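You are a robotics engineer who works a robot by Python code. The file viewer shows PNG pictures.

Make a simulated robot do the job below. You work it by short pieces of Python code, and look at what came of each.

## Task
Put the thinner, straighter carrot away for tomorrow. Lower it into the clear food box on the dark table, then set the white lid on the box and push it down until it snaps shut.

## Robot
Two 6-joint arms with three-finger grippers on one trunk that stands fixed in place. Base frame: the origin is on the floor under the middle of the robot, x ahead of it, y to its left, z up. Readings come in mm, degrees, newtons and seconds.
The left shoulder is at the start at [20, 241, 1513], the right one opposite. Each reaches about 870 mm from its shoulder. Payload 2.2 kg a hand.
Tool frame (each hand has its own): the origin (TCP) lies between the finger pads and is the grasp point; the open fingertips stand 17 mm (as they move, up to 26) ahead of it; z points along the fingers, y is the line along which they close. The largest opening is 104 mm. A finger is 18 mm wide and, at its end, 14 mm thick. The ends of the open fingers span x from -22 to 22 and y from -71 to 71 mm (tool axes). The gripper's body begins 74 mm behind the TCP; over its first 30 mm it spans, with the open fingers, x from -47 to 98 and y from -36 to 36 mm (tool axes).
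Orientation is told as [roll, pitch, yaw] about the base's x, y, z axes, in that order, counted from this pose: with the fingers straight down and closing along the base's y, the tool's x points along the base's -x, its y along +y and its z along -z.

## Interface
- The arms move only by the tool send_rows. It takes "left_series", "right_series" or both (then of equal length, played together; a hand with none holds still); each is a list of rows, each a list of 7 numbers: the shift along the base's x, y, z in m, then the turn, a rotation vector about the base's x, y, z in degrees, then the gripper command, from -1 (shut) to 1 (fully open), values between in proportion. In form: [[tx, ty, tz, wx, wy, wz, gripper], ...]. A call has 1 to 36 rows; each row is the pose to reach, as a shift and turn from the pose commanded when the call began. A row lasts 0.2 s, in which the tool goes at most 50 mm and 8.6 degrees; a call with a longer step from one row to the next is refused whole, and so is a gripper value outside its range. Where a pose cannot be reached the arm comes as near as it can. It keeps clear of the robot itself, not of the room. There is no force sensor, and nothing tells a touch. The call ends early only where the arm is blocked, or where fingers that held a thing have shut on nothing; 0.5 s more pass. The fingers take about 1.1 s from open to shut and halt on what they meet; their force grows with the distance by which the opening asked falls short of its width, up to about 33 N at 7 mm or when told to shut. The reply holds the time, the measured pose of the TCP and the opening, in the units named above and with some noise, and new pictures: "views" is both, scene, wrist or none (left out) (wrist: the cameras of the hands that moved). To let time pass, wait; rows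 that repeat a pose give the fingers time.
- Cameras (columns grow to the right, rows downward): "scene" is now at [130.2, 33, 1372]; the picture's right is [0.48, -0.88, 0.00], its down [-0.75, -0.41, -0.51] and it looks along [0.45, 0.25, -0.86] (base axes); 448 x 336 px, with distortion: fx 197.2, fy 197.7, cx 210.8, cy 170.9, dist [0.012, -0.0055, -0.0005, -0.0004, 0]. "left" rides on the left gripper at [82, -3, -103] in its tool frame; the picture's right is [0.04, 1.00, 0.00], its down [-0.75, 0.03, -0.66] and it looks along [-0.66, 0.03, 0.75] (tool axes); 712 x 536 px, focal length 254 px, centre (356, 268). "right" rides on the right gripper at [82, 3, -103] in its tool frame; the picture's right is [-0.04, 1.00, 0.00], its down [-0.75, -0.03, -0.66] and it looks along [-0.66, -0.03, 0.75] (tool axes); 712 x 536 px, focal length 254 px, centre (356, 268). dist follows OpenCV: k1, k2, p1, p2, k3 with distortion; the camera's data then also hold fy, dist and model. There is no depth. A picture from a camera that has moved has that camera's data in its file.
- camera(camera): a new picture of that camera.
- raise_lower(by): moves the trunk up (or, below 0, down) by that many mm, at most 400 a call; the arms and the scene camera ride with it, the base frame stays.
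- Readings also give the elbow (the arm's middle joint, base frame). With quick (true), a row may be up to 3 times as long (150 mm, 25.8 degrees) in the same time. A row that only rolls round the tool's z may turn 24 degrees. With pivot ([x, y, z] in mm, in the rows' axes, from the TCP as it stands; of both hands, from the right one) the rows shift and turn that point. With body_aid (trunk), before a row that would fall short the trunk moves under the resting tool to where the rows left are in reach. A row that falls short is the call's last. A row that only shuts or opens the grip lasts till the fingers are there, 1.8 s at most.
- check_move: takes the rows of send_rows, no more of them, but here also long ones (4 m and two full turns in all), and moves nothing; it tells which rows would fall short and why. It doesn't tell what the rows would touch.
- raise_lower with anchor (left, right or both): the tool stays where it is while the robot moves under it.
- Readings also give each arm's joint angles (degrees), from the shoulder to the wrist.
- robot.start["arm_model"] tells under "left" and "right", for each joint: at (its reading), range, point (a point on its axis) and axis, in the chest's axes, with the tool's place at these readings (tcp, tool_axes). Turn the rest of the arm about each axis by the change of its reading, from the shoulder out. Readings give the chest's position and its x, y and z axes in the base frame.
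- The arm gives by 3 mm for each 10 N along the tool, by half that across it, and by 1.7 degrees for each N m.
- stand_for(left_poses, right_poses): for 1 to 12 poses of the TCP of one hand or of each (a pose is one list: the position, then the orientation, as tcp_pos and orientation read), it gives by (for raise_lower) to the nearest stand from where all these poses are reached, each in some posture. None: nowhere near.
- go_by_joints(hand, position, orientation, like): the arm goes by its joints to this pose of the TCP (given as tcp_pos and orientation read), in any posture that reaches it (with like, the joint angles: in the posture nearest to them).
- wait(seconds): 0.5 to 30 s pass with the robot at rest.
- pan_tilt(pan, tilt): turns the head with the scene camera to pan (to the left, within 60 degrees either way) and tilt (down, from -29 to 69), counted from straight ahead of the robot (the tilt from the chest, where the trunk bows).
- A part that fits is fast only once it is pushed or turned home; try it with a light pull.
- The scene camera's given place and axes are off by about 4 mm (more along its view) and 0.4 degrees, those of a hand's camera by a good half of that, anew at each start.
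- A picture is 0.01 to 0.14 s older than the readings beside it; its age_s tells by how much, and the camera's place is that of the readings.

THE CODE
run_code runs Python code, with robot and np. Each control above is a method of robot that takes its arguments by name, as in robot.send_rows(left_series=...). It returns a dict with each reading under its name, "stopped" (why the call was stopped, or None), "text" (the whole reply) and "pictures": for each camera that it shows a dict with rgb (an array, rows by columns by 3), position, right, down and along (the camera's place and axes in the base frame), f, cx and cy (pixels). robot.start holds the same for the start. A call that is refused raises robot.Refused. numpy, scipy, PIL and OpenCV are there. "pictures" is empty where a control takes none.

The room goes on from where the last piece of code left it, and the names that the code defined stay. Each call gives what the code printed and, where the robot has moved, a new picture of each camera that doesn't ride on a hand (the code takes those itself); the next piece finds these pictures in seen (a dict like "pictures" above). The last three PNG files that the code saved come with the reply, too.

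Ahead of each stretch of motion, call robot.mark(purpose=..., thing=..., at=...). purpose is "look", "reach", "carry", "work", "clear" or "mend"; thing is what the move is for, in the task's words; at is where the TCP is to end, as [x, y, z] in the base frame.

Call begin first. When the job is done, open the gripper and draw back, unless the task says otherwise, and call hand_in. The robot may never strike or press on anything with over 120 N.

Request:
begin()

```text
The code runs in /workdir/runs/start0.
t: 0.0
left_tcp_pos: [341.8, 529.7, 1140.6]
left_orientation: [0.0, -0.1, 0.0]
left_grip_width: 104.0
left_joint angles: [-11.4, 72.1, 0.0, 102.7, 70.1, -82.7, 12.2]
left_elbow: [29.6, 569.4, 1403.9]
right_tcp_pos: [515.8, -241.0, 1115.9]
right_orientation: [0.0, 0.0, 0.1]
right_grip_width: 104.0
right_joint angles: [29.1, 0.0, 0.0, 85.1, 0.0, -114.1, 0.0]
right_elbow: [213.5, -240.3, 1229.3]
trunk travel left (down, up): [-705.0, 37.0]
chest position: [-0.9, 1.7, 1514.5]
chest axes: [[1.0, 0.0, -0.0006], [0.0, 1.0, -0.0002], [0.0006, 0.0002, 1.0]]
head pan, tilt: [28.7, 59.3]
at 0 s; pictures: scene
```

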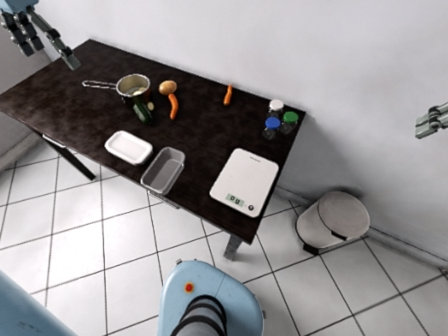

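```python
import cv2, json
from PIL import Image
s=robot.start
print(s.keys())
for k,v in s.items():
    if k not in('pictures','text'): print(k,v)
def save(p,name,crop=None,sc=3):
    im=p['rgb']
    if crop: im=im[crop[1]:crop[3],crop[0]:crop[2]]
    im=cv2.resize(im,None,fx=sc,fy=sc,interpolation=cv2.INTER_CUBIC)
    Image.fromarray(im).save(name)
p=s['pictures']['scene']
print({k:v for k,v in p.items() if k!='rgb'})
save(p,'s0.png',(60,50,320,240),5)
l=robot.camera(camera='left')['pictures']['left'];r=robot.camera(camera='right')['pictures']['right']
print({k:v for k,v in l.items() if k!='rgb'})
save(l,'l0.png',sc=2);save(r,'r0.png',sc=2)
```

```text
dict_keys(['stopped', 'text', 't', 'left_tcp_pos', 'left_orientation', 'left_grip_width', 'left_joint angles', 'left_elbow', 'right_tcp_pos', 'right_orientation', 'right_grip_width', 'right_joint angles', 'right_elbow', 'trunk travel left (down, up)', 'chest position', 'chest axes', 'head pan, tilt', 'pictures', 'arm_model'])
stopped None
t 0.0
left_tcp_pos [341.8, 529.7, 1140.6]
left_orientation [0.0, -0.1, 0.0]
left_grip_width 104.0
left_joint angles [-11.4, 72.1, 0.0, 102.7, 70.1, -82.7, 12.2]
left_elbow [29.6, 569.4, 1403.9]
right_tcp_pos [515.8, -241.0, 1115.9]
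right_orientation [0.0, 0.0, 0.1]
right_grip_width 104.0
right_joint angles [29.1, 0.0, 0.0, 85.1, 0.0, -114.1, 0.0]
right_elbow [213.5, -240.3, 1229.3]
trunk travel left (down, up) [-705.0, 37.0]
chest position [-0.9, 1.7, 1514.5]
chest axes [[1.0, 0.0, -0.0006], [0.0, 1.0, -0.0002], [0.0006, 0.0002, 1.0]]
head pan, tilt [28.7, 59.3]
arm_model {'left': {'at': [-11.37, 72.1, 0.0, 102.72, 70.12, -82.75, 12.18], 'range': [[-66.0, 170.0], [-23.0, 147.0], [0.0, 0.0], [2.0, 144.0], [-164.0, 164.0], [-115.0, 115.0], [-172.0, 172.0]], 'point': [[19.5, 169.9, 0.3], [19.5, 240.9, 0.3], [13.3, 338.9, -30.7], [28.6, 567.5, -109.0], [131.7, 574.5, -132.0], [340.6, 529.4, -159.1], [340.6, 529.4, -214.1]], 'axis': [[0.0, -1.0, -0.0002], [0.9804, 0.0, -0.1968], [0.0, 0.0, 0.0], [-0.1873, -0.3071, -0.933], [-0.9697, 0.2095, 0.1257], [-0.2112, -0.9775, -0.0002], [-0.0005, -0.0001, 1.0]], 'slides': [False, False, False, False, False, False, False], 'tcp': [340.7, 529.4, -371.3], 'tool_axes': [[-1.0, 0.0002, -0.0005], [0.0002, 1.0, 0.0001], [0.0005, 0.0001, -1.0]]}, 'right': {'at': [29.05, 0.0, 0.0, 85.06, 0.0, -114.1, 0.0], 'range': [[-66.0, 170.0], [-23.0, 147.0], [0.0, 0.0], [2.0, 144.0], [-164.0, 164.0], [-115.0, 115.0], [-172.0, 172.0]], 'point': [[19.5, -170.5, 0.2], [19.5, -241.5, 0.2], [69.6, -241.5, -89.8], [212.9, -241.4, -285.0], [317.8, -241.4, -271.3], [514.4, -241.4, -183.2], [514.5, -241.4, -238.2]], 'axis': [[0.0, -1.0, -0.0002], [-0.874, 0.0001, -0.4859], [0.0, 0.0, 0.0], [0.0, -1.0, -0.0002], [0.9126, -0.0001, 0.4088], [0.0, -1.0, -0.0002], [0.0006, 0.0002, -1.0]], 'slides': [False, False, False, False, False, False, False], 'tcp': [514.6, -241.4, -395.4], 'tool_axes': [[-1.0, 0.0, -0.0006], [0.0, 1.0, 0.0002], [0.0006, 0.0002, -1.0]]}}
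{'position': array([ 130.2,   33. , 1372. ]), 'right': array([ 0.4805, -0.877 ,  0.    ]), 'down': array([-0.7542, -0.4133, -0.5103]), 'along': array([ 0.4475,  0.2452, -0.86  ]), 'f': 197.2, 'cx': 210.8, 'cy': 170.9, 'fy': 197.7, 'dist': array([ 0.012 , -0.0055, -0.0005, -0.0004,  0.    ]), 'model': 'radial', 'age_s': 0.046}
{'position': array([ 259.5,  528.8, 1244.9]), 'right': array([-0.0399,  0.9992,  0.001 ]), 'down': array([0.7535, 0.0293, 0.6569]), 'along': array([ 0.6563,  0.0269, -0.754 ]), 'f': 254.3, 'cx': 356.0, 'cy': 268.0, 'age_s': 0.032}
at 0 s; pictures: s0.png, l0.png, r0.png
```

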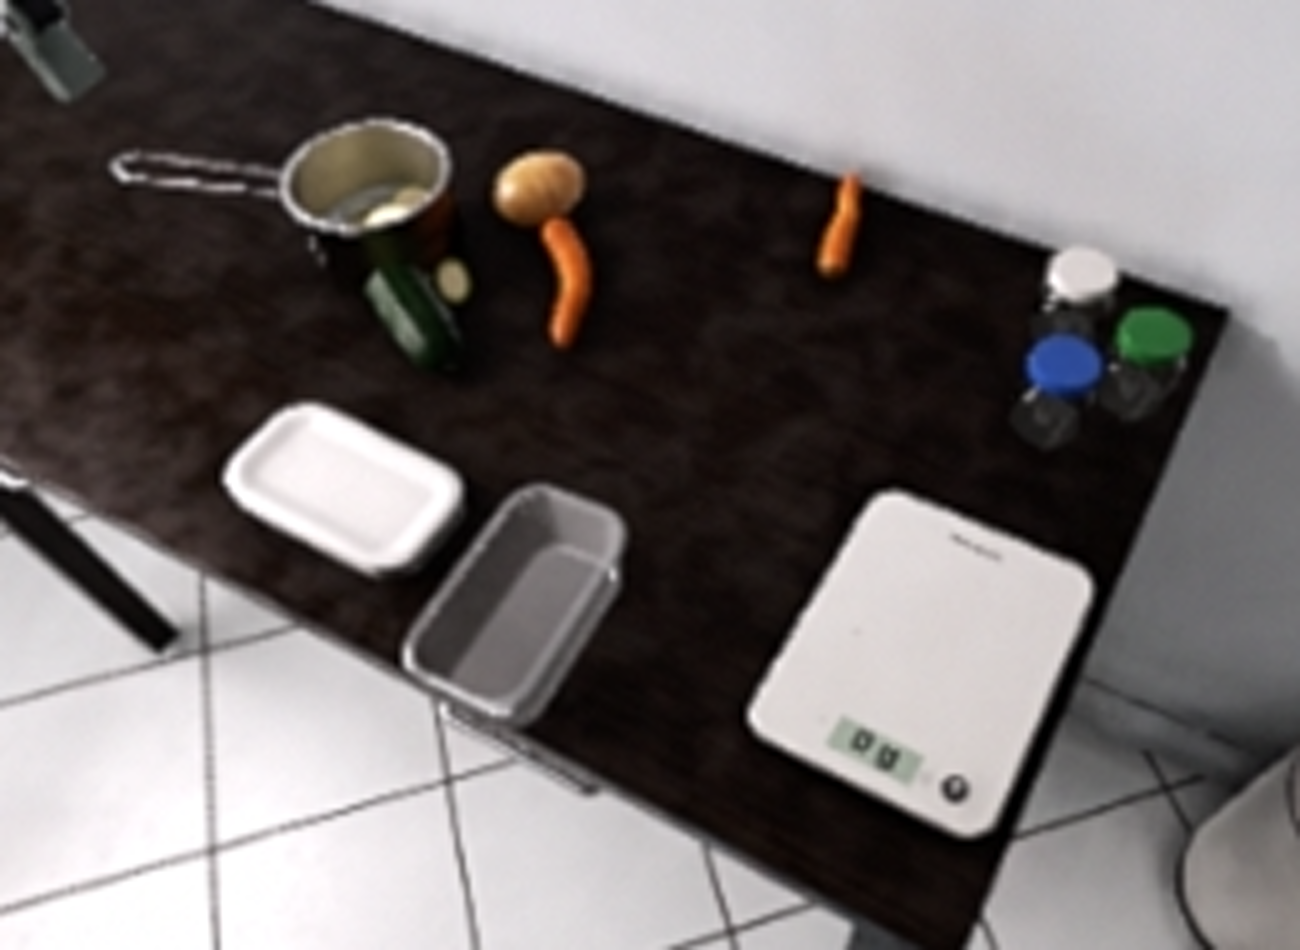

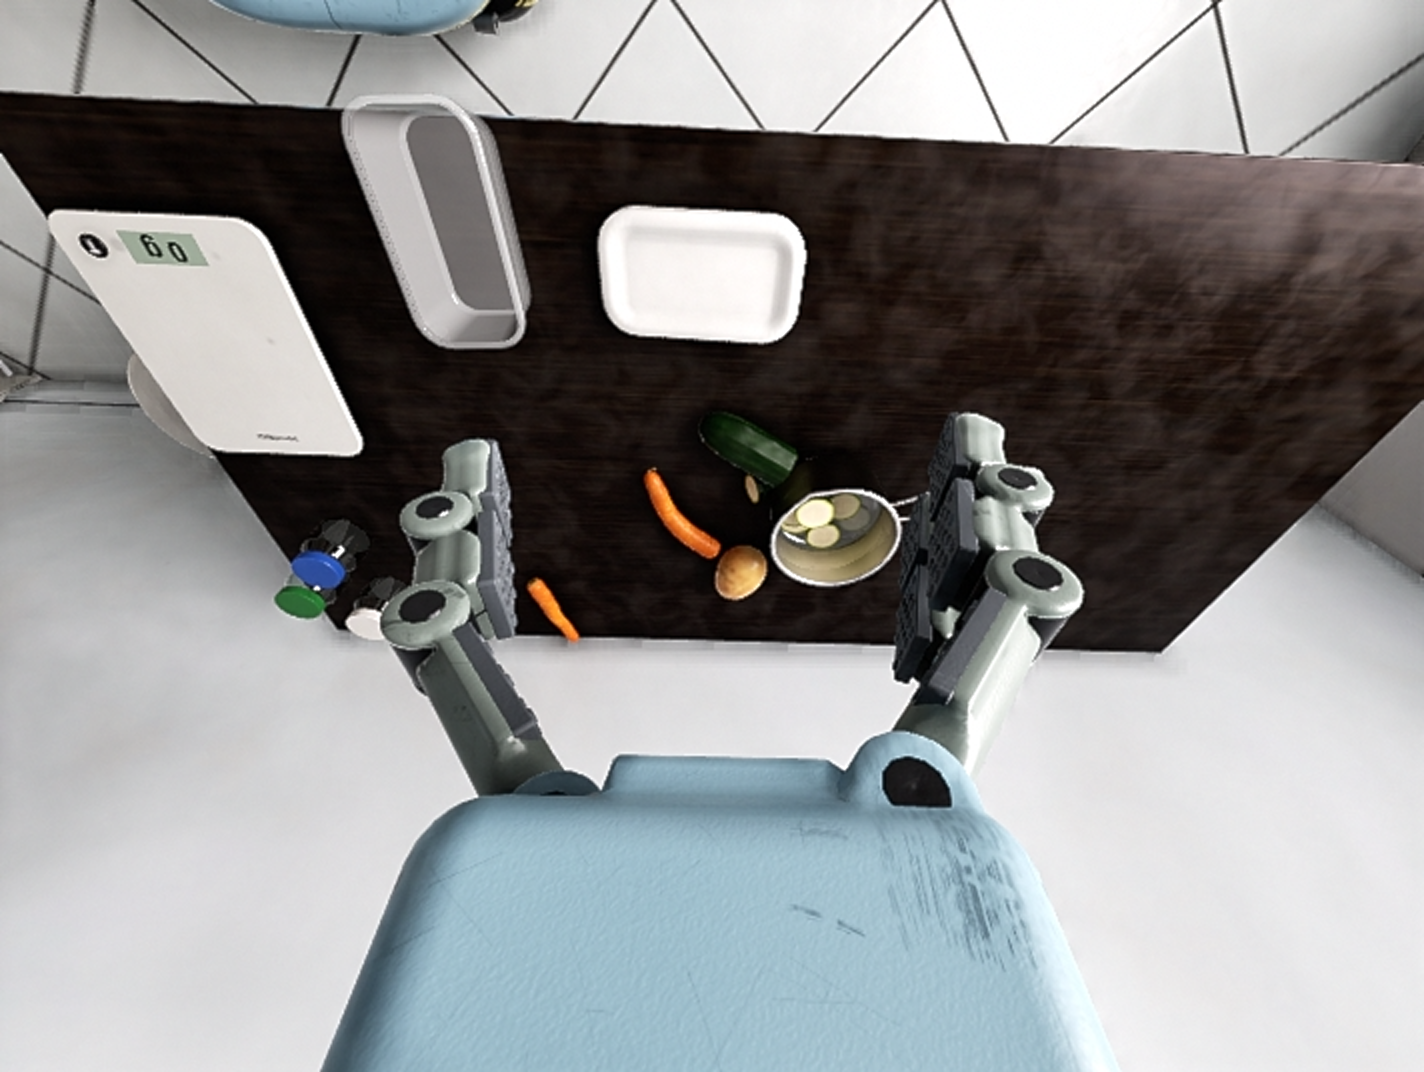

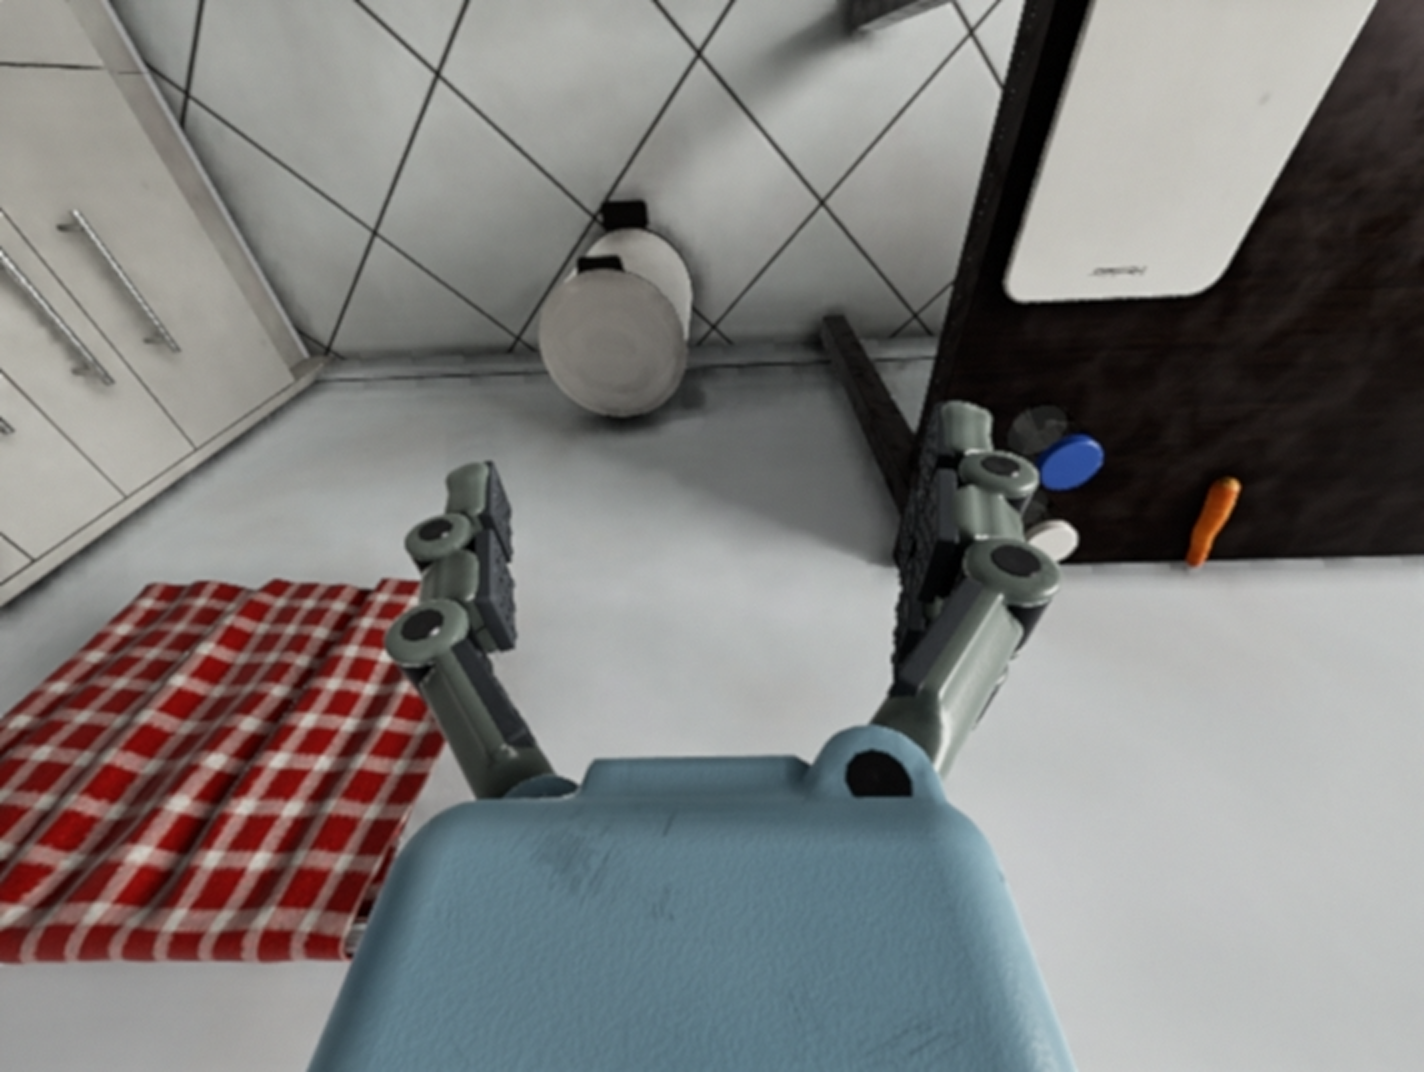

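```python
from scipy.spatial.transform import Rotation as Rot
from scipy.optimize import least_squares
def shot(cam,n=6):
    ps=[robot.camera(camera=cam)['pictures'][cam] for i in range(n)]
    q=dict(ps[0]); q['rgb']=np.mean([x['rgb'] for x in ps],0).round().astype(np.uint8)
    for k in('position','right','down','along'): q[k]=np.mean([x[k] for x in ps],0)
    return q
def Kof(p): return np.array([[p['f'],0,p['cx']],[0,p.get('fy',p['f']),p['cy']],[0,0,1.]])
def Dof(p): return np.array(p.get('dist',np.zeros(5)),float)
def ray(p,uv):
    n=cv2.undistortPoints(np.array([[uv]],float),Kof(p),Dof(p))[0,0]
    d=p['right']*n[0]+p['down']*n[1]+p['along']; return d/np.linalg.norm(d)
def proj(p,X):
    X=np.atleast_2d(X)-p['position']; M=np.array([p['right'],p['down'],p['along']]).T
    c=X@np.linalg.inv(M).T
    return cv2.projectPoints(c,np.zeros(3),np.zeros(3),Kof(p),Dof(p))[0][:,0]
def onz(p,uv,z):
    d=ray(p,uv); return p['position']+d*(z-p['position'][2])/d[2]
def tri(*obs):
    A=np.zeros((3,3));b=np.zeros(3)
    for p,uv in obs:
        d=ray(p,uv);M=np.eye(3)-np.outer(d,d);A+=M;b+=M@p['position']
    X=np.linalg.solve(A,b)
    return X.round(1),[np.round(proj(p,X)[0]-uv,1) for p,uv in obs]
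def zoom(p,name,crop,sc,gamma=1,lines=(),step=10):
    im=p['rgb'][crop[1]:crop[3],crop[0]:crop[2]]
    im=(255*(im/255.)**gamma).astype(np.uint8)
    im=cv2.resize(im,None,fx=sc,fy=sc,interpolation=cv2.INTER_CUBIC)
    for x in range((crop[0]//step+1)*step,crop[2],step):
        X=int((x-crop[0]+.5)*sc);cv2.line(im,(X,0),(X,8),(255,0,255),1);cv2.putText(im,str(x),(X-12,20),0,.4,(255,0,255),1)
    for y in range((crop[1]//step+1)*step,crop[3],step):
        Y=int((y-crop[1]+.5)*sc);cv2.line(im,(0,Y),(8,Y),(255,0,255),1);cv2.putText(im,str(y),(10,Y+4),0,.4,(255,0,255),1)
    for X,col in lines:
        uv=(proj(p,X)-crop[:2]+.5)*sc-.5
        cv2.polylines(im,[(uv*16).astype(np.int32)],False,col,1,cv2.LINE_AA,4)
    Image.fromarray(im).save(name)
S0=shot('scene');L0=shot('left');R0=shot('right')
zoom(S0,'a.png',(90,70,250,210),8,.7)
zoom(L0,'b.png',(150,30,430,200),5,.8)
zoom(L0,'c.png',(240,200,430,340),7,.7)
print(robot.camera(camera='scene').keys())
```

```text
dict_keys(['stopped', 'text', 'taken', 'pictures'])
at 0 s; pictures: a.png, b.png, c.png
```

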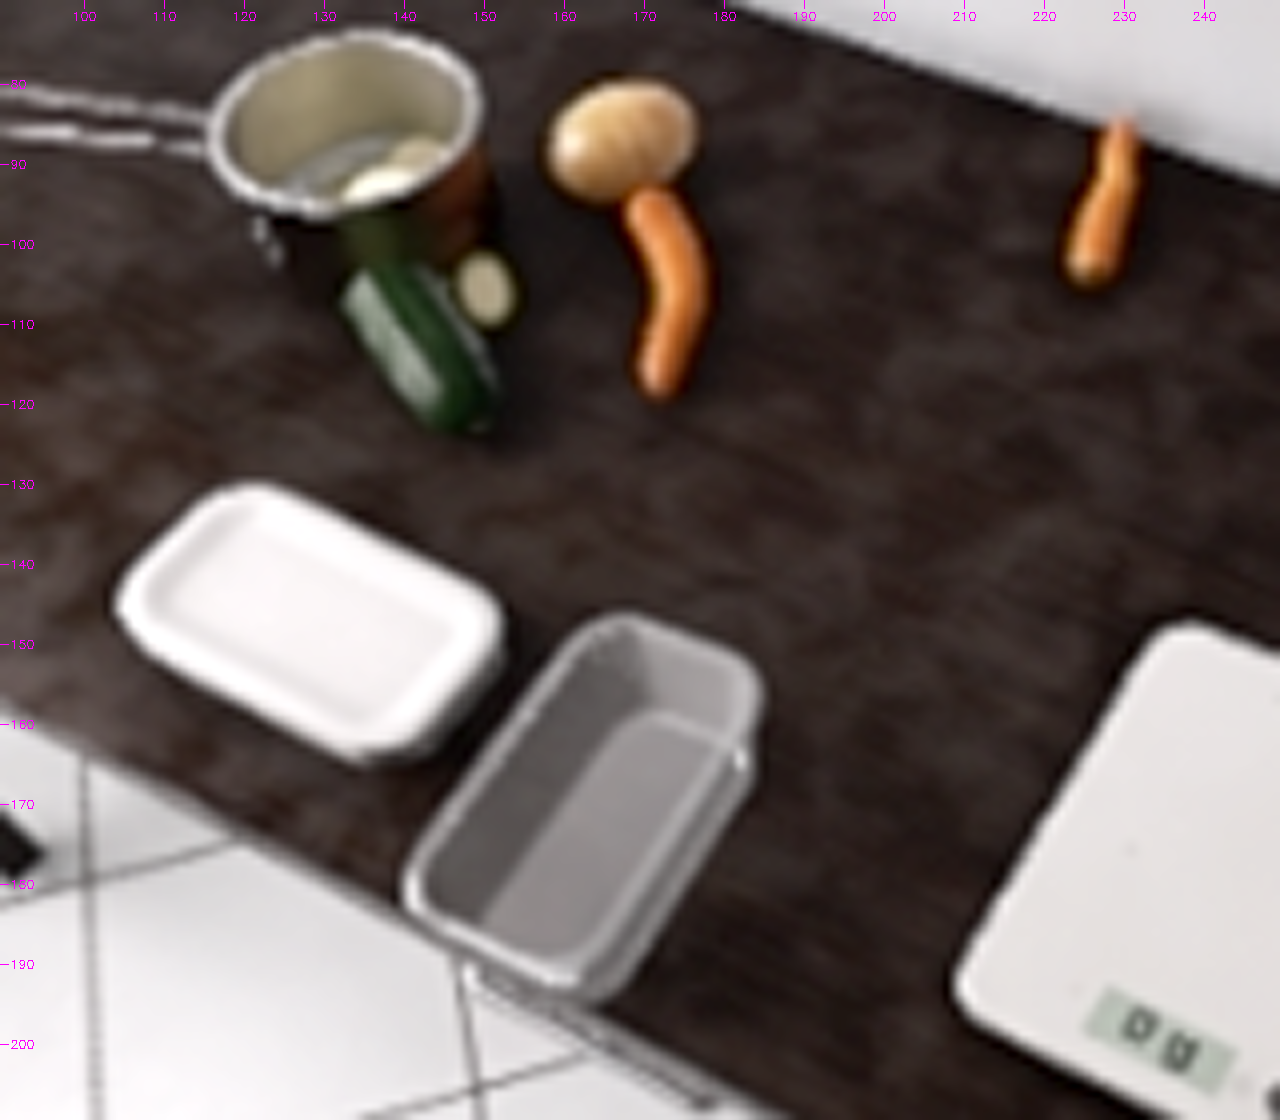

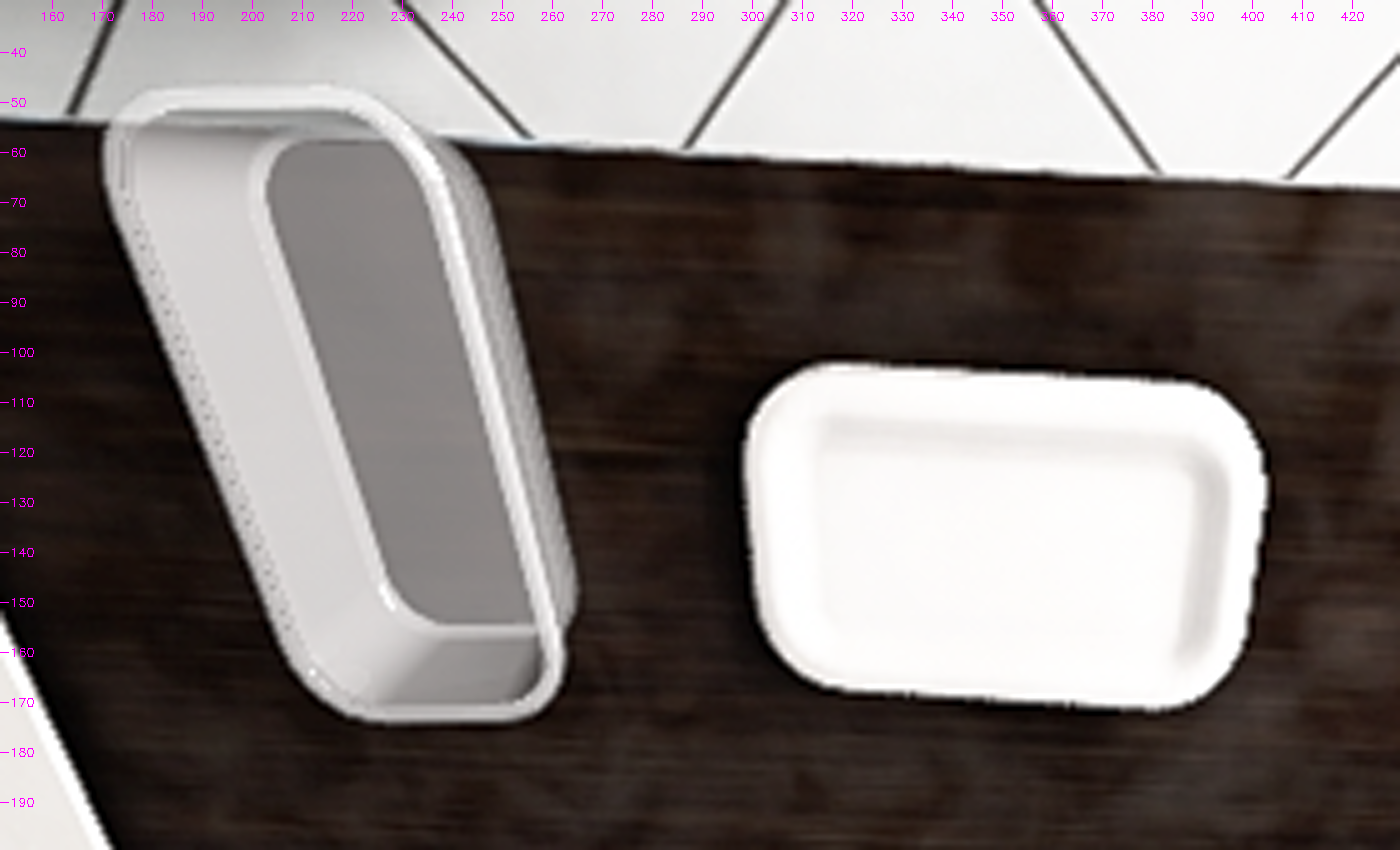

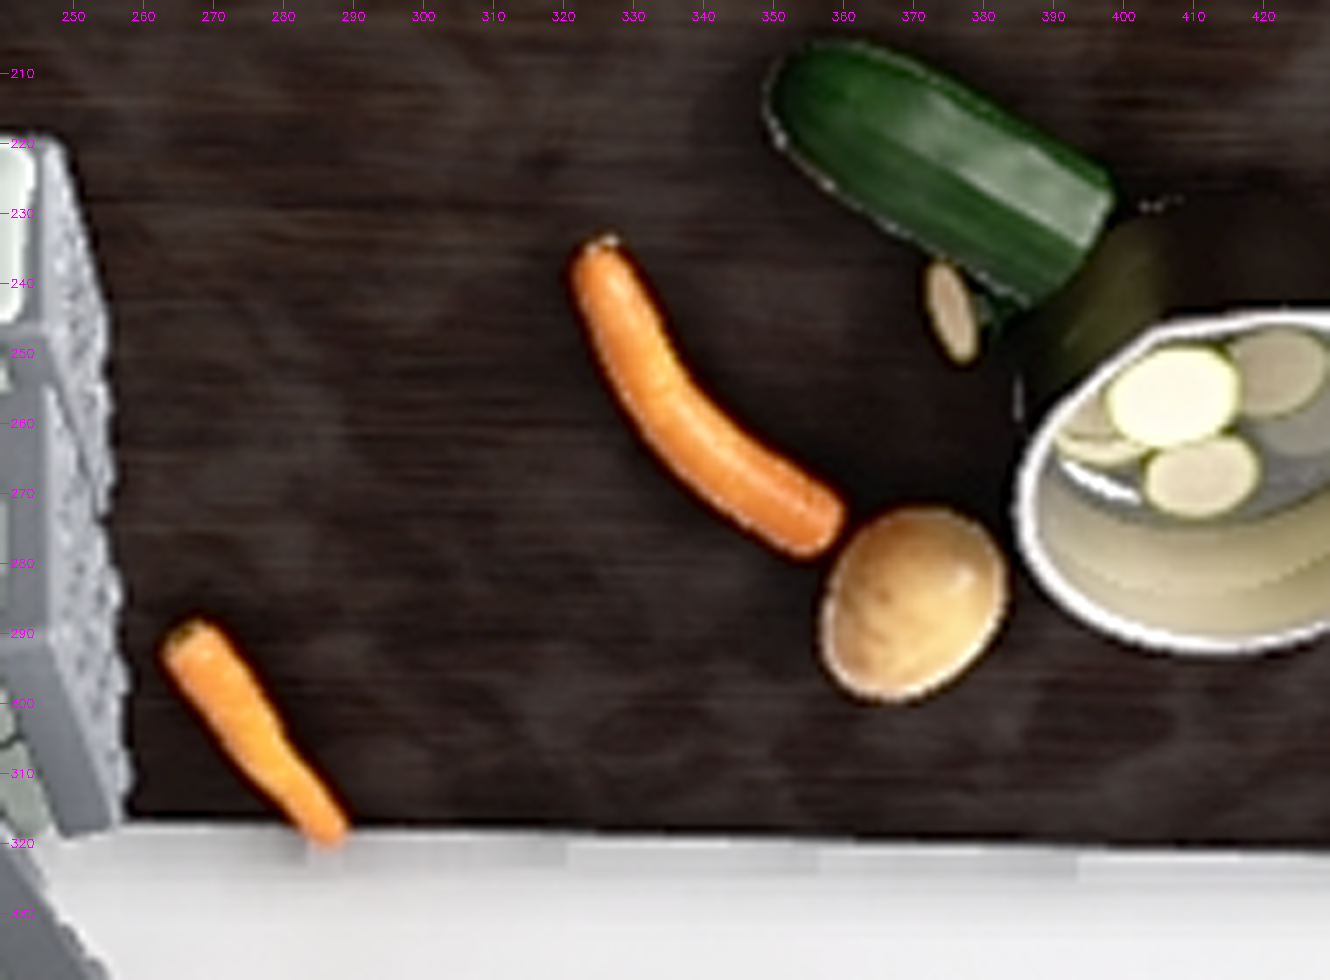

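```python
print('thick end',tri((S0,(225.3,103.5)),(L0,(265.5,290.5)),(R0,(615.5,241.5))))
print('tip',tri((S0,(229.8,85)),(L0,(287.5,319)),(R0,(596.5,281.5))))
print('other',tri((S0,(171.7,118.5)),(L0,(325,234.5))),tri((S0,(170.2,94)),(L0,(357,276))))
print('lid',tri((S0,(128.2,146.5)),(L0,(351,138))))
print('button',tri((S0,(251,207.3)),(L0,(46.5,122.5))))
print('blue',tri((S0,(272.5,122.5)),(L0,(158,283.5)),(R0,(536,231))))
print('table corner',tri((S0,(91,39)),(L0,(581,326))))
def ortho(p,z,x0,x1,y0,y1,res=1,gamma=1):
    xs=np.arange(x1,x0,-res);ys=np.arange(y1,y0,-res)
    X,Y=np.meshgrid(xs,ys,indexing='ij')
    uv=proj(p,np.stack([X.ravel(),Y.ravel(),np.full(X.size,z)],1).astype(float)).reshape(*X.shape,2).astype(np.float32)
    im=cv2.remap(p['rgb'],uv[...,0],uv[...,1],cv2.INTER_CUBIC)
    im=(255*(im/255.)**gamma).astype(np.uint8)
    st=50 if res>=.5 else 10
    for x in range(int(x0//st+1)*st,int(x1),st): 
        r=int((x1-x)/res);cv2.line(im,(0,r),(8,r),(255,0,255),1);cv2.putText(im,str(x),(10,r+4),0,.4,(255,0,255),1)
    for y in range(int(y0//st+1)*st,int(y1),st):
        c=int((y1-y)/res);cv2.line(im,(c,0),(c,8),(255,0,255),1);cv2.putText(im,str(y),(c-12,20),0,.4,(255,0,255),1)
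    return im
zoom(R0,'a.png',(560,220,660,310),8,.7)
```

```text
thick end (array([768.6, 307.8, 772.6]), [array([0.5, 1.5]), array([0.7, 2.3]), array([ 1.7, -0.7])])
tip (array([898.7, 347.7, 765.6]), [array([0.6, 1.8]), array([0.7, 1.9]), array([1.8, 0.2])])
other (array([584.5, 471.9, 767.3]), [array([-0.5,  1. ]), array([-0.2,  2.1])]) (array([691.4, 548.6, 785.9]), [array([-0.3,  1. ]), array([-0.1,  1.9])])
lid (array([378.8, 524.8, 780.1]), [array([-0.6,  0.7]), array([-0.5,  2.2])])
button (array([377.8,  27.9, 777.9]), [array([-0.9,  1.4]), array([0.5, 3.5])])
blue (array([701.4,  84. , 824.7]), [array([-0.3,  2.1]), array([0.3, 3.2]), array([ 1.1, -0.2])])
table corner (array([ 920.3, 1293.2,  743.1]), [array([0. , 0.2]), array([0.1, 0.3])])
at 0 s; pictures: a.png
```

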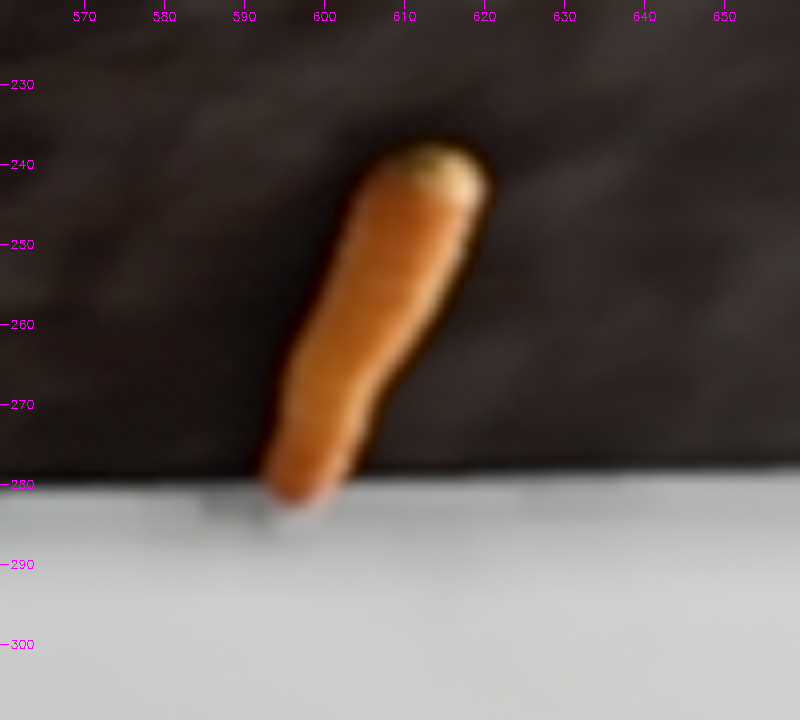

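```python
a=ortho(S0,765,250,1000,0,720,1,.7);b=ortho(L0,765,250,1000,0,720,1,.7);c=ortho(R0,765,250,1000,0,720,1,.7)
Image.fromarray(np.hstack([a,b])).save('a.png')
Image.fromarray(c).save('b.png')
for pitch in (0,-10,-20,-30,-40):
    try:
        r=robot.stand_for(left_poses=[[820,322,778,0,pitch,17],[780,322,900,0,pitch,17],[385,335,790,0,pitch,0],[385,335,900,0,pitch,0]])
        print(pitch,r['text'])
    except Exception as e: print(e)
for yaw in (90,-90):
    print(robot.stand_for(left_poses=[[380,525,785,0,0,yaw],[380,525,900,0,0,yaw],[385,335,840,0,0,0]])['text'])
```

```text
0 by: None
-10 by: None
-20 by: None
-30 by: None
-40 by: None
by: -200.0
by: -200.0
at 0 s; pictures: scene, a.png, b.png
```

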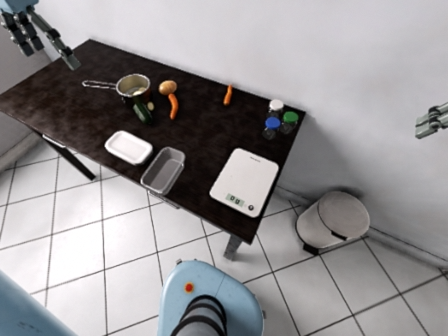

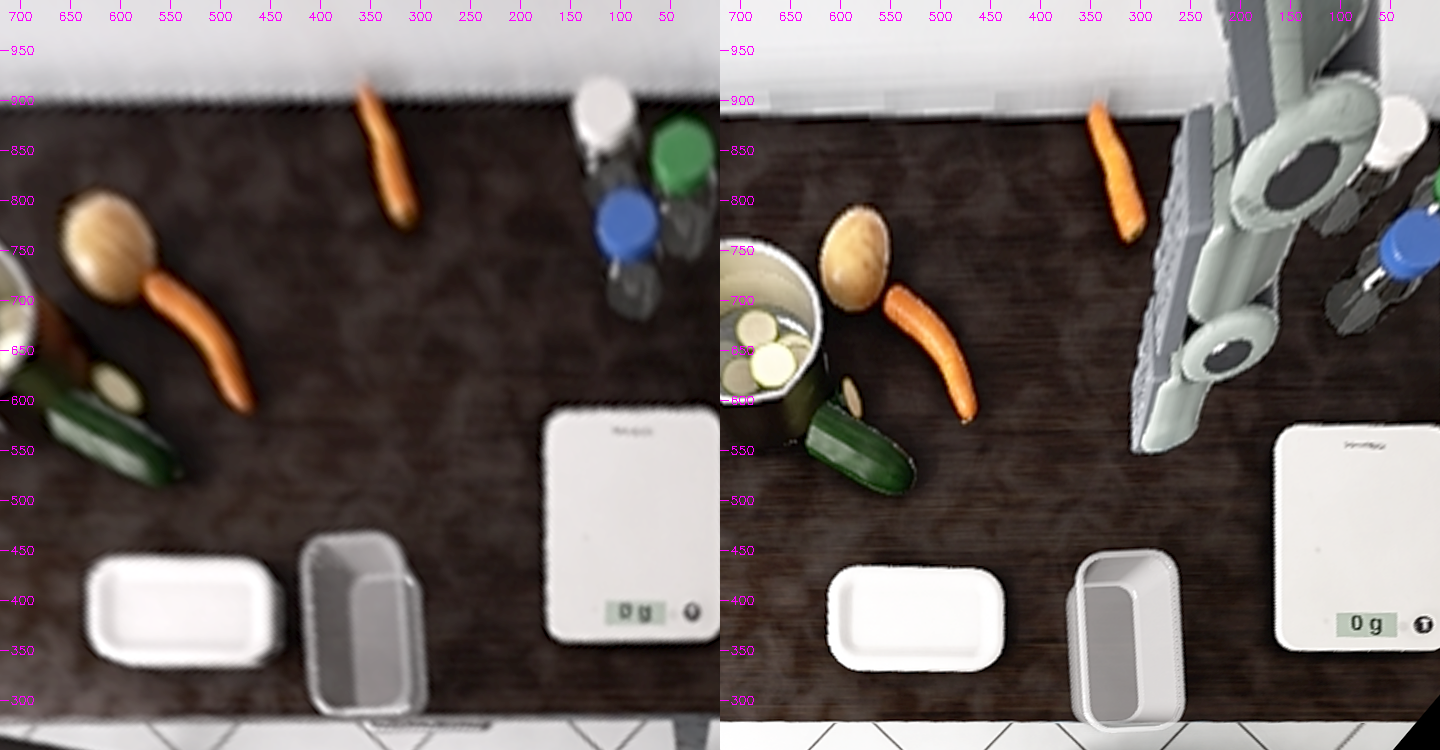

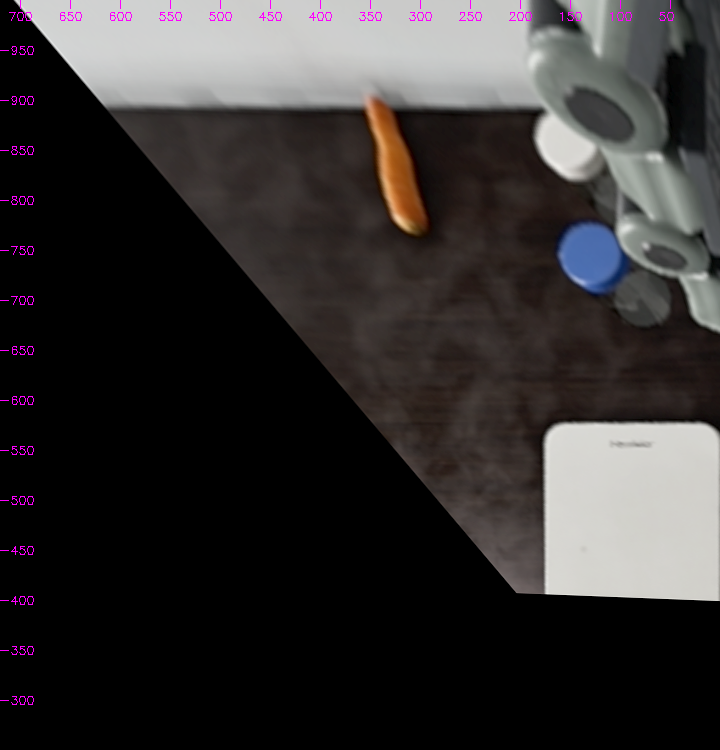

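```python
def sf(*poses):
    return robot.stand_for(left_poses=[list(map(float,q)) for q in poses]).get('by')
print(robot.stand_for(left_poses=[[385,335,790,0,0,0]]))
for x in (780,800,820,840):
    print(x,[(pt,sf([x,308+(x-768)*.3,772,0,pt,17])) for pt in (0,-10,-20,-30,-40,-45,-50,-60,-70)])
print([(pt,sf([372,330,775,0,pt,0]),sf([372,330,880,0,pt,0])) for pt in (0,-10,-20,-30,-40,-50,-60)])
```

```text
{'stopped': None, 'text': 'by: -200.0', 'by': -200.0, 'pictures': {}}
780 [(0, None), (-10, None), (-20, -600.0), (-30, -700.0), (-40, -700.0), (-45, -600.0), (-50, -600.0), (-60, -600.0), (-70, -600.0)]
800 [(0, None), (-10, None), (-20, -700.0), (-30, -700.0), (-40, -700.0), (-45, -700.0), (-50, -700.0), (-60, -600.0), (-70, -600.0)]
820 [(0, None), (-10, None), (-20, None), (-30, -700.0), (-40, -700.0), (-45, -700.0), (-50, -700.0), (-60, -700.0), (-70, -600.0)]
840 [(0, None), (-10, None), (-20, None), (-30, -700.0), (-40, -700.0), (-45, -700.0), (-50, -700.0), (-60, -700.0), (-70, -700.0)]
[(0, -200.0, -100.0), (-10, -200.0, 0.0), (-20, -100.0, 0.0), (-30, -100.0, 0.0), (-40, -100.0, 0.0), (-50, -200.0, -100.0), (-60, -200.0, -100.0)]
at 0 s; pictures: scene
```

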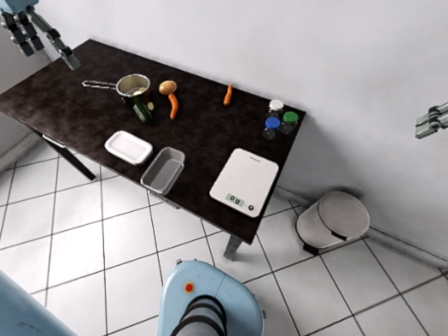

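```python
import time
t=time.time()
for z in (1300,1200,1100,1000,900,800,700,600,500):
    print(z,[(x,sf([x,241,z,0,-60,0])) for x in (600,700,750,800,850,900,950,1000)])
print(time.time()-t)
```

```text
1300 [(600, 0.0), (700, 0.0), (750, -100.0), (800, -100.0), (850, None), (900, None), (950, None), (1000, None)]
1200 [(600, 0.0), (700, -100.0), (750, -200.0), (800, -200.0), (850, None), (900, None), (950, None), (1000, None)]
1100 [(600, 0.0), (700, -200.0), (750, -300.0), (800, -400.0), (850, -400.0), (900, None), (950, None), (1000, None)]
1000 [(600, -100.0), (700, -200.0), (750, -400.0), (800, -500.0), (850, -500.0), (900, None), (950, None), (1000, None)]
900 [(600, -200.0), (700, -300.0), (750, -400.0), (800, -600.0), (850, -700.0), (900, -700.0), (950, None), (1000, None)]
800 [(600, -300.0), (700, -400.0), (750, -500.0), (800, -600.0), (850, -700.0), (900, -700.0), (950, None), (1000, None)]
700 [(600, -400.0), (700, -500.0), (750, -500.0), (800, -600.0), (850, -700.0), (900, -700.0), (950, -700.0), (1000, None)]
600 [(600, -500.0), (700, -600.0), (750, -600.0), (800, -700.0), (850, -700.0), (900, -700.0), (950, None), (1000, None)]
500 [(600, -500.0), (700, -600.0), (750, -700.0), (800, -700.0), (850, -700.0), (900, -700.0), (950, None), (1000, None)]
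3.244896411895752
at 0 s; pictures: scene
```

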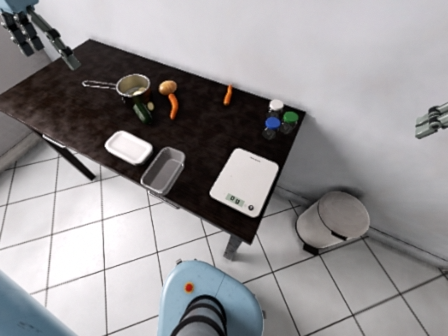

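```python
t=time.time()
def bound(level,z):
    lo,hi=450,1050
    f=lambda x:(lambda b: b is not None and b>=level)(sf([x,241,z,0,-60,0]))
    if not f(lo): return None
    for i in range(8):
        m=(lo+hi)/2
        if f(m): lo=m
        else: hi=m
    return lo
fit={}
for level,zs in ((0,(1300,1100,950)),(-300,(1000,800,650)),(-400,(900,700,550)),(-500,(800,600,450)),(-600,(750,550,400)),(-700,(750,550,400))):
    P=np.array([(bound(level,z)-183.6,z+106) for z in zs])
    r=least_squares(lambda c:np.linalg.norm(P-c[:2],axis=1)-c[2],[20,1513+level,650])
    print(level,P.round().tolist(),r.x.round(),time.time()-t)
```

```text
0 [[543.0, 1406.0], [459.0, 1206.0], [299.0, 1056.0]] [  25. 1507.  527.] 1.245359182357788
-300 [[557.0, 1106.0], [473.0, 906.0], [313.0, 756.0]] [  40. 1207.  527.] 2.5548198223114014
-400 [[573.0, 1006.0], [489.0, 806.0], [332.0, 656.0]] [  49. 1109.  534.] 3.9076569080352783
-500 [[597.0, 906.0], [515.0, 706.0], [358.0, 556.0]] [ 84. 999. 521.] 5.178907155990601
-600 [[637.0, 856.0], [576.0, 656.0], [459.0, 506.0]] [ 93. 912. 547.] 6.406860113143921
-700 [[766.0, 856.0], [749.0, 656.0], [693.0, 506.0]] [114. 809. 654.] 7.645631313323975
at 0 s; pictures: scene
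```

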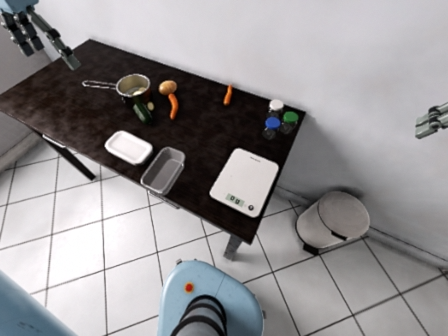

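```python
AM=robot.start['arm_model']['left']
def Rori(o): return Rot.from_euler('xyz',o,degrees=True).as_matrix()@np.diag([-1.,1,-1])
def fk(q,chest,CR=np.eye(3)):
    R=np.eye(3);t=np.zeros(3);pts=[]
    for i in range(7):
        a=np.array(AM['axis'][i]);p=np.array(AM['point'][i])
        pts.append(R@p+t)
        if np.linalg.norm(a)>0:
            Ri=Rot.from_rotvec(a/np.linalg.norm(a)*np.radians(q[i]-AM['at'][i])).as_matrix()
            t=R@(p-Ri@p)+t;R=R@Ri
    tcp=R@np.array(AM['tcp'])+t;TR=R@np.array(AM['tool_axes']).T
    return CR@tcp+chest,CR@TR,np.array(pts)@CR.T+chest
idx=[0,1,3,4,5,6];rg=np.array(AM['range'])[idx]
def ik(pos,ori,chest,q0=(20,10,0,80,0,-70,0),CR=np.eye(3)):
    Rt=Rori(ori)
    def f(x):
        q=np.zeros(7);q[idx]=x;p,R,_=fk(q,chest,CR)
        return np.r_[p-pos,200*Rot.from_matrix(R@Rt.T).as_rotvec()]
    r=least_squares(f,np.clip(np.array(q0,float)[idx],rg[:,0]+.1,rg[:,1]-.1),bounds=(rg[:,0],rg[:,1]))
    q=np.zeros(7);q[idx]=r.x
    return q.round(1),round(np.linalg.norm(r.fun),1),fk(q,chest,CR)[2][3].round()
def ch(l): return np.array([np.interp(-l,[0,200,300,400,500,600,700],[0,6,15,30,54,75,95]),1,1513+l])
for l,pos,ori in [(-200,(342,530,940),(0,0,0)),(-200,(700,295,910),(0,-22,17)),(-550,(700,295,910),(0,-22,17)),(-500,(803,319,787),(0,-22,17)),(-550,(803,319,787),(0,-22,17)),(-600,(803,319,787),(0,-22,17)),(-600,(803,319,787),(0,-18,17)),(-200,(345,330,790),(0,-22,0)),(-200,(380,525,785),(0,0,90)),(-200,(380,525,785),(0,0,-90)),(-200,(380,525,880),(0,0,90)),(-200,(365,335,880),(0,0,0)),(-200,(365,335,830),(0,0,0))]:
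    print(l,pos,ori,*ik(np.array(pos),ori,ch(l)))
print('bin',tri((S0,(343.5,213)),(R0,(307,170))))
print('table corners',onz(S0,(250,243),755),onz(S0,(306,112),755))
zoom(S0,'a.png',(130,170,400,336),5,.7,step=20)
```

```text
-200 (342, 530, 940) (0, 0, 0) [-13.7  74.2   0.  103.4  71.5 -80.2  13.1] 0.0 [  33.  572. 1215.]
-200 (700, 295, 910) (0, -22, 17) [ 49.5   2.9   0.   44.6  -3.9 -72.9  15.6] 0.0 [ 306.  259. 1114.]
-550 (700, 295, 910) (0, -22, 17) [  67.7    3.5    0.    73.9   -5.1 -115.    10.7] 32.8 [412. 263. 861.]
-500 (803, 319, 787) (0, -22, 17) [ 74.6   4.8   0.   26.6  -3.5 -79.7  12.6] 0.0 [411. 271. 952.]
-550 (803, 319, 787) (0, -22, 17) [ 74.1   5.    0.   36.8  -3.2 -89.4  11.8] 0.0 [421. 272. 899.]
-600 (803, 319, 787) (0, -22, 17) [ 76.3   5.1   0.   41.6  -3.4 -96.4  11.2] 0.0 [434. 273. 862.]
-600 (803, 319, 787) (0, -18, 17) [ 81.9   5.3   0.   30.6  -2.9 -94.9  11.2] 0.0 [437. 273. 896.]
-200 (345, 330, 790) (0, -22, 0) [-19.1  20.9   0.  113.2  16.6 -70.9   8.6] 0.0 [ -51.  365. 1000.]
-200 (380, 525, 785) (0, 0, 90) [  3.7  39.9   0.   77.6  40.1 -84.2  82. ] 0.0 [  73.  462. 1053.]
-200 (380, 525, 785) (0, 0, -90) [  3.7  39.9   0.   77.5  40.1 -84.2 -98. ] 0.0 [  73.  462. 1053.]
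-200 (380, 525, 880) (0, 0, 90) [  1.6  50.7   0.   91.5  50.8 -92.6  91.1] 0.0 [  62.  508. 1097.]
-200 (365, 335, 880) (0, 0, 0) [   1.4   22.1    0.   113.    24.  -112.6    9.2] 0.0 [ 64. 371. 996.]
-200 (365, 335, 830) (0, 0, 0) [  -0.7   19.2    0.   106.5   19.9 -104.8    5.5] 0.0 [ 52. 355. 989.]
bin (array([ 725.2, -397.1,  417.7]), [array([1. , 1.5]), array([2.2, 1.7])])
table corners [288.40596605 -13.90439065 755.        ] [916.24168406 -14.25936    755.        ]
at 0 s; pictures: a.png
```

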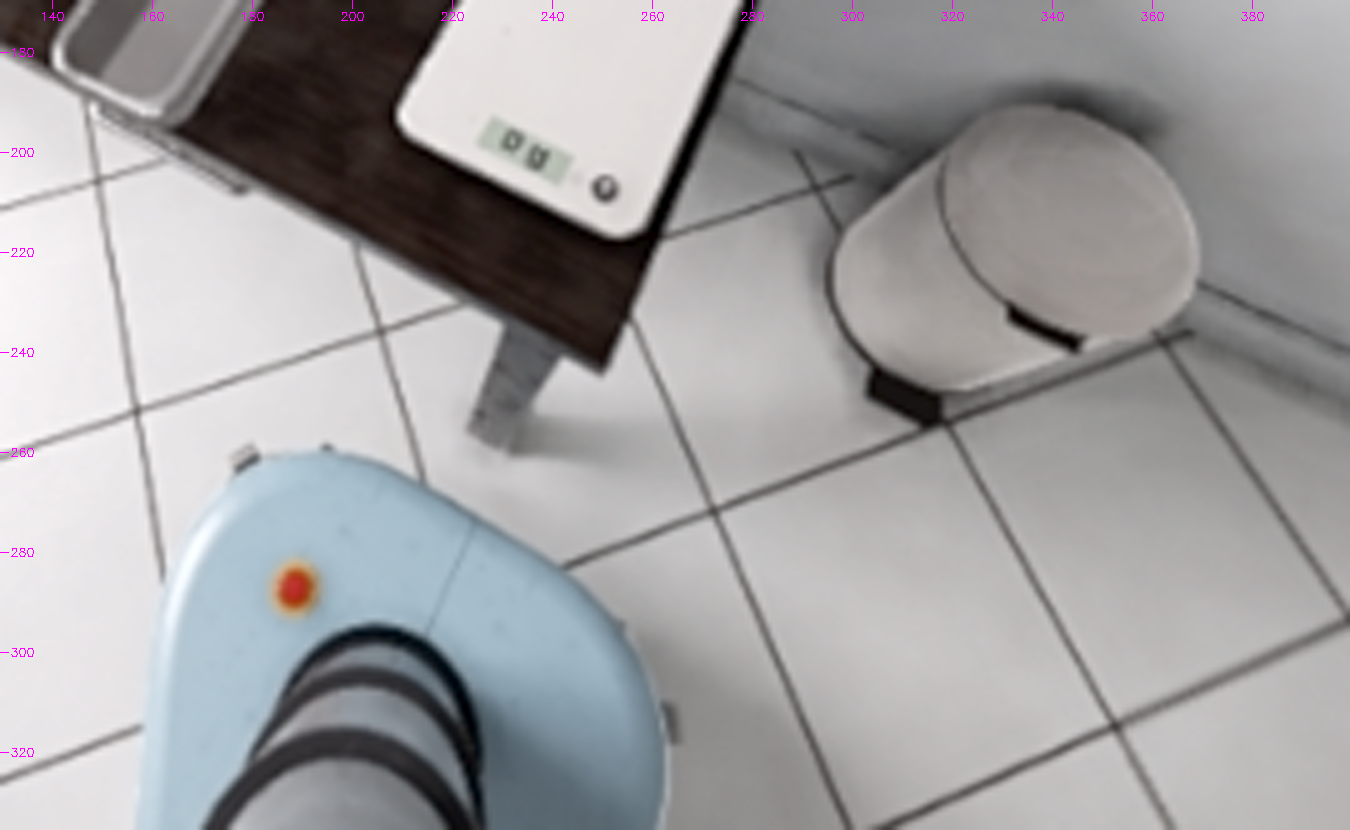

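```python
robot.mark(purpose='reach',thing='thinner, straighter carrot',at=[803,319,787])
def show(r):
    global last
    last=r
    print({k:r[k] for k in ('stopped','t','left_tcp_pos','left_orientation','left_grip_width','left_joint angles','left_elbow','right_tcp_pos','chest position','chest axes','trunk travel left (down, up)') if k in r})
r=robot.raise_lower(by=-200);show(r)
S1=shot('scene');L1=shot('left')
print(S1['position'],S1['along'])
save(L1,'a.png',sc=2);save(S1,'b.png',sc=3)
```

```text
{'stopped': None, 't': 3.0, 'left_tcp_pos': [341.9, 529.9, 941.3], 'left_orientation': [0.0, -0.1, 0.0], 'left_grip_width': 104.0, 'left_joint angles': [-13.1, 75.0, 0.0, 103.5, 72.1, -79.7, 13.2], 'left_elbow': [32.3, 570.1, 1221.0], 'right_tcp_pos': [514.9, -241.4, 917.3], 'chest position': [4.5, -0.0, 1314.1], 'chest axes': [[0.9998, 0.0, -0.0185], [0.0, 1.0, -0.0002], [0.0185, 0.0002, 0.9998]], 'trunk travel left (down, up)': [-505.0, 237.0]}
[ 131.5   32.9 1171.3] [ 0.4477  0.2452 -0.8599]
at 3 s; pictures: scene, a.png, b.png
```

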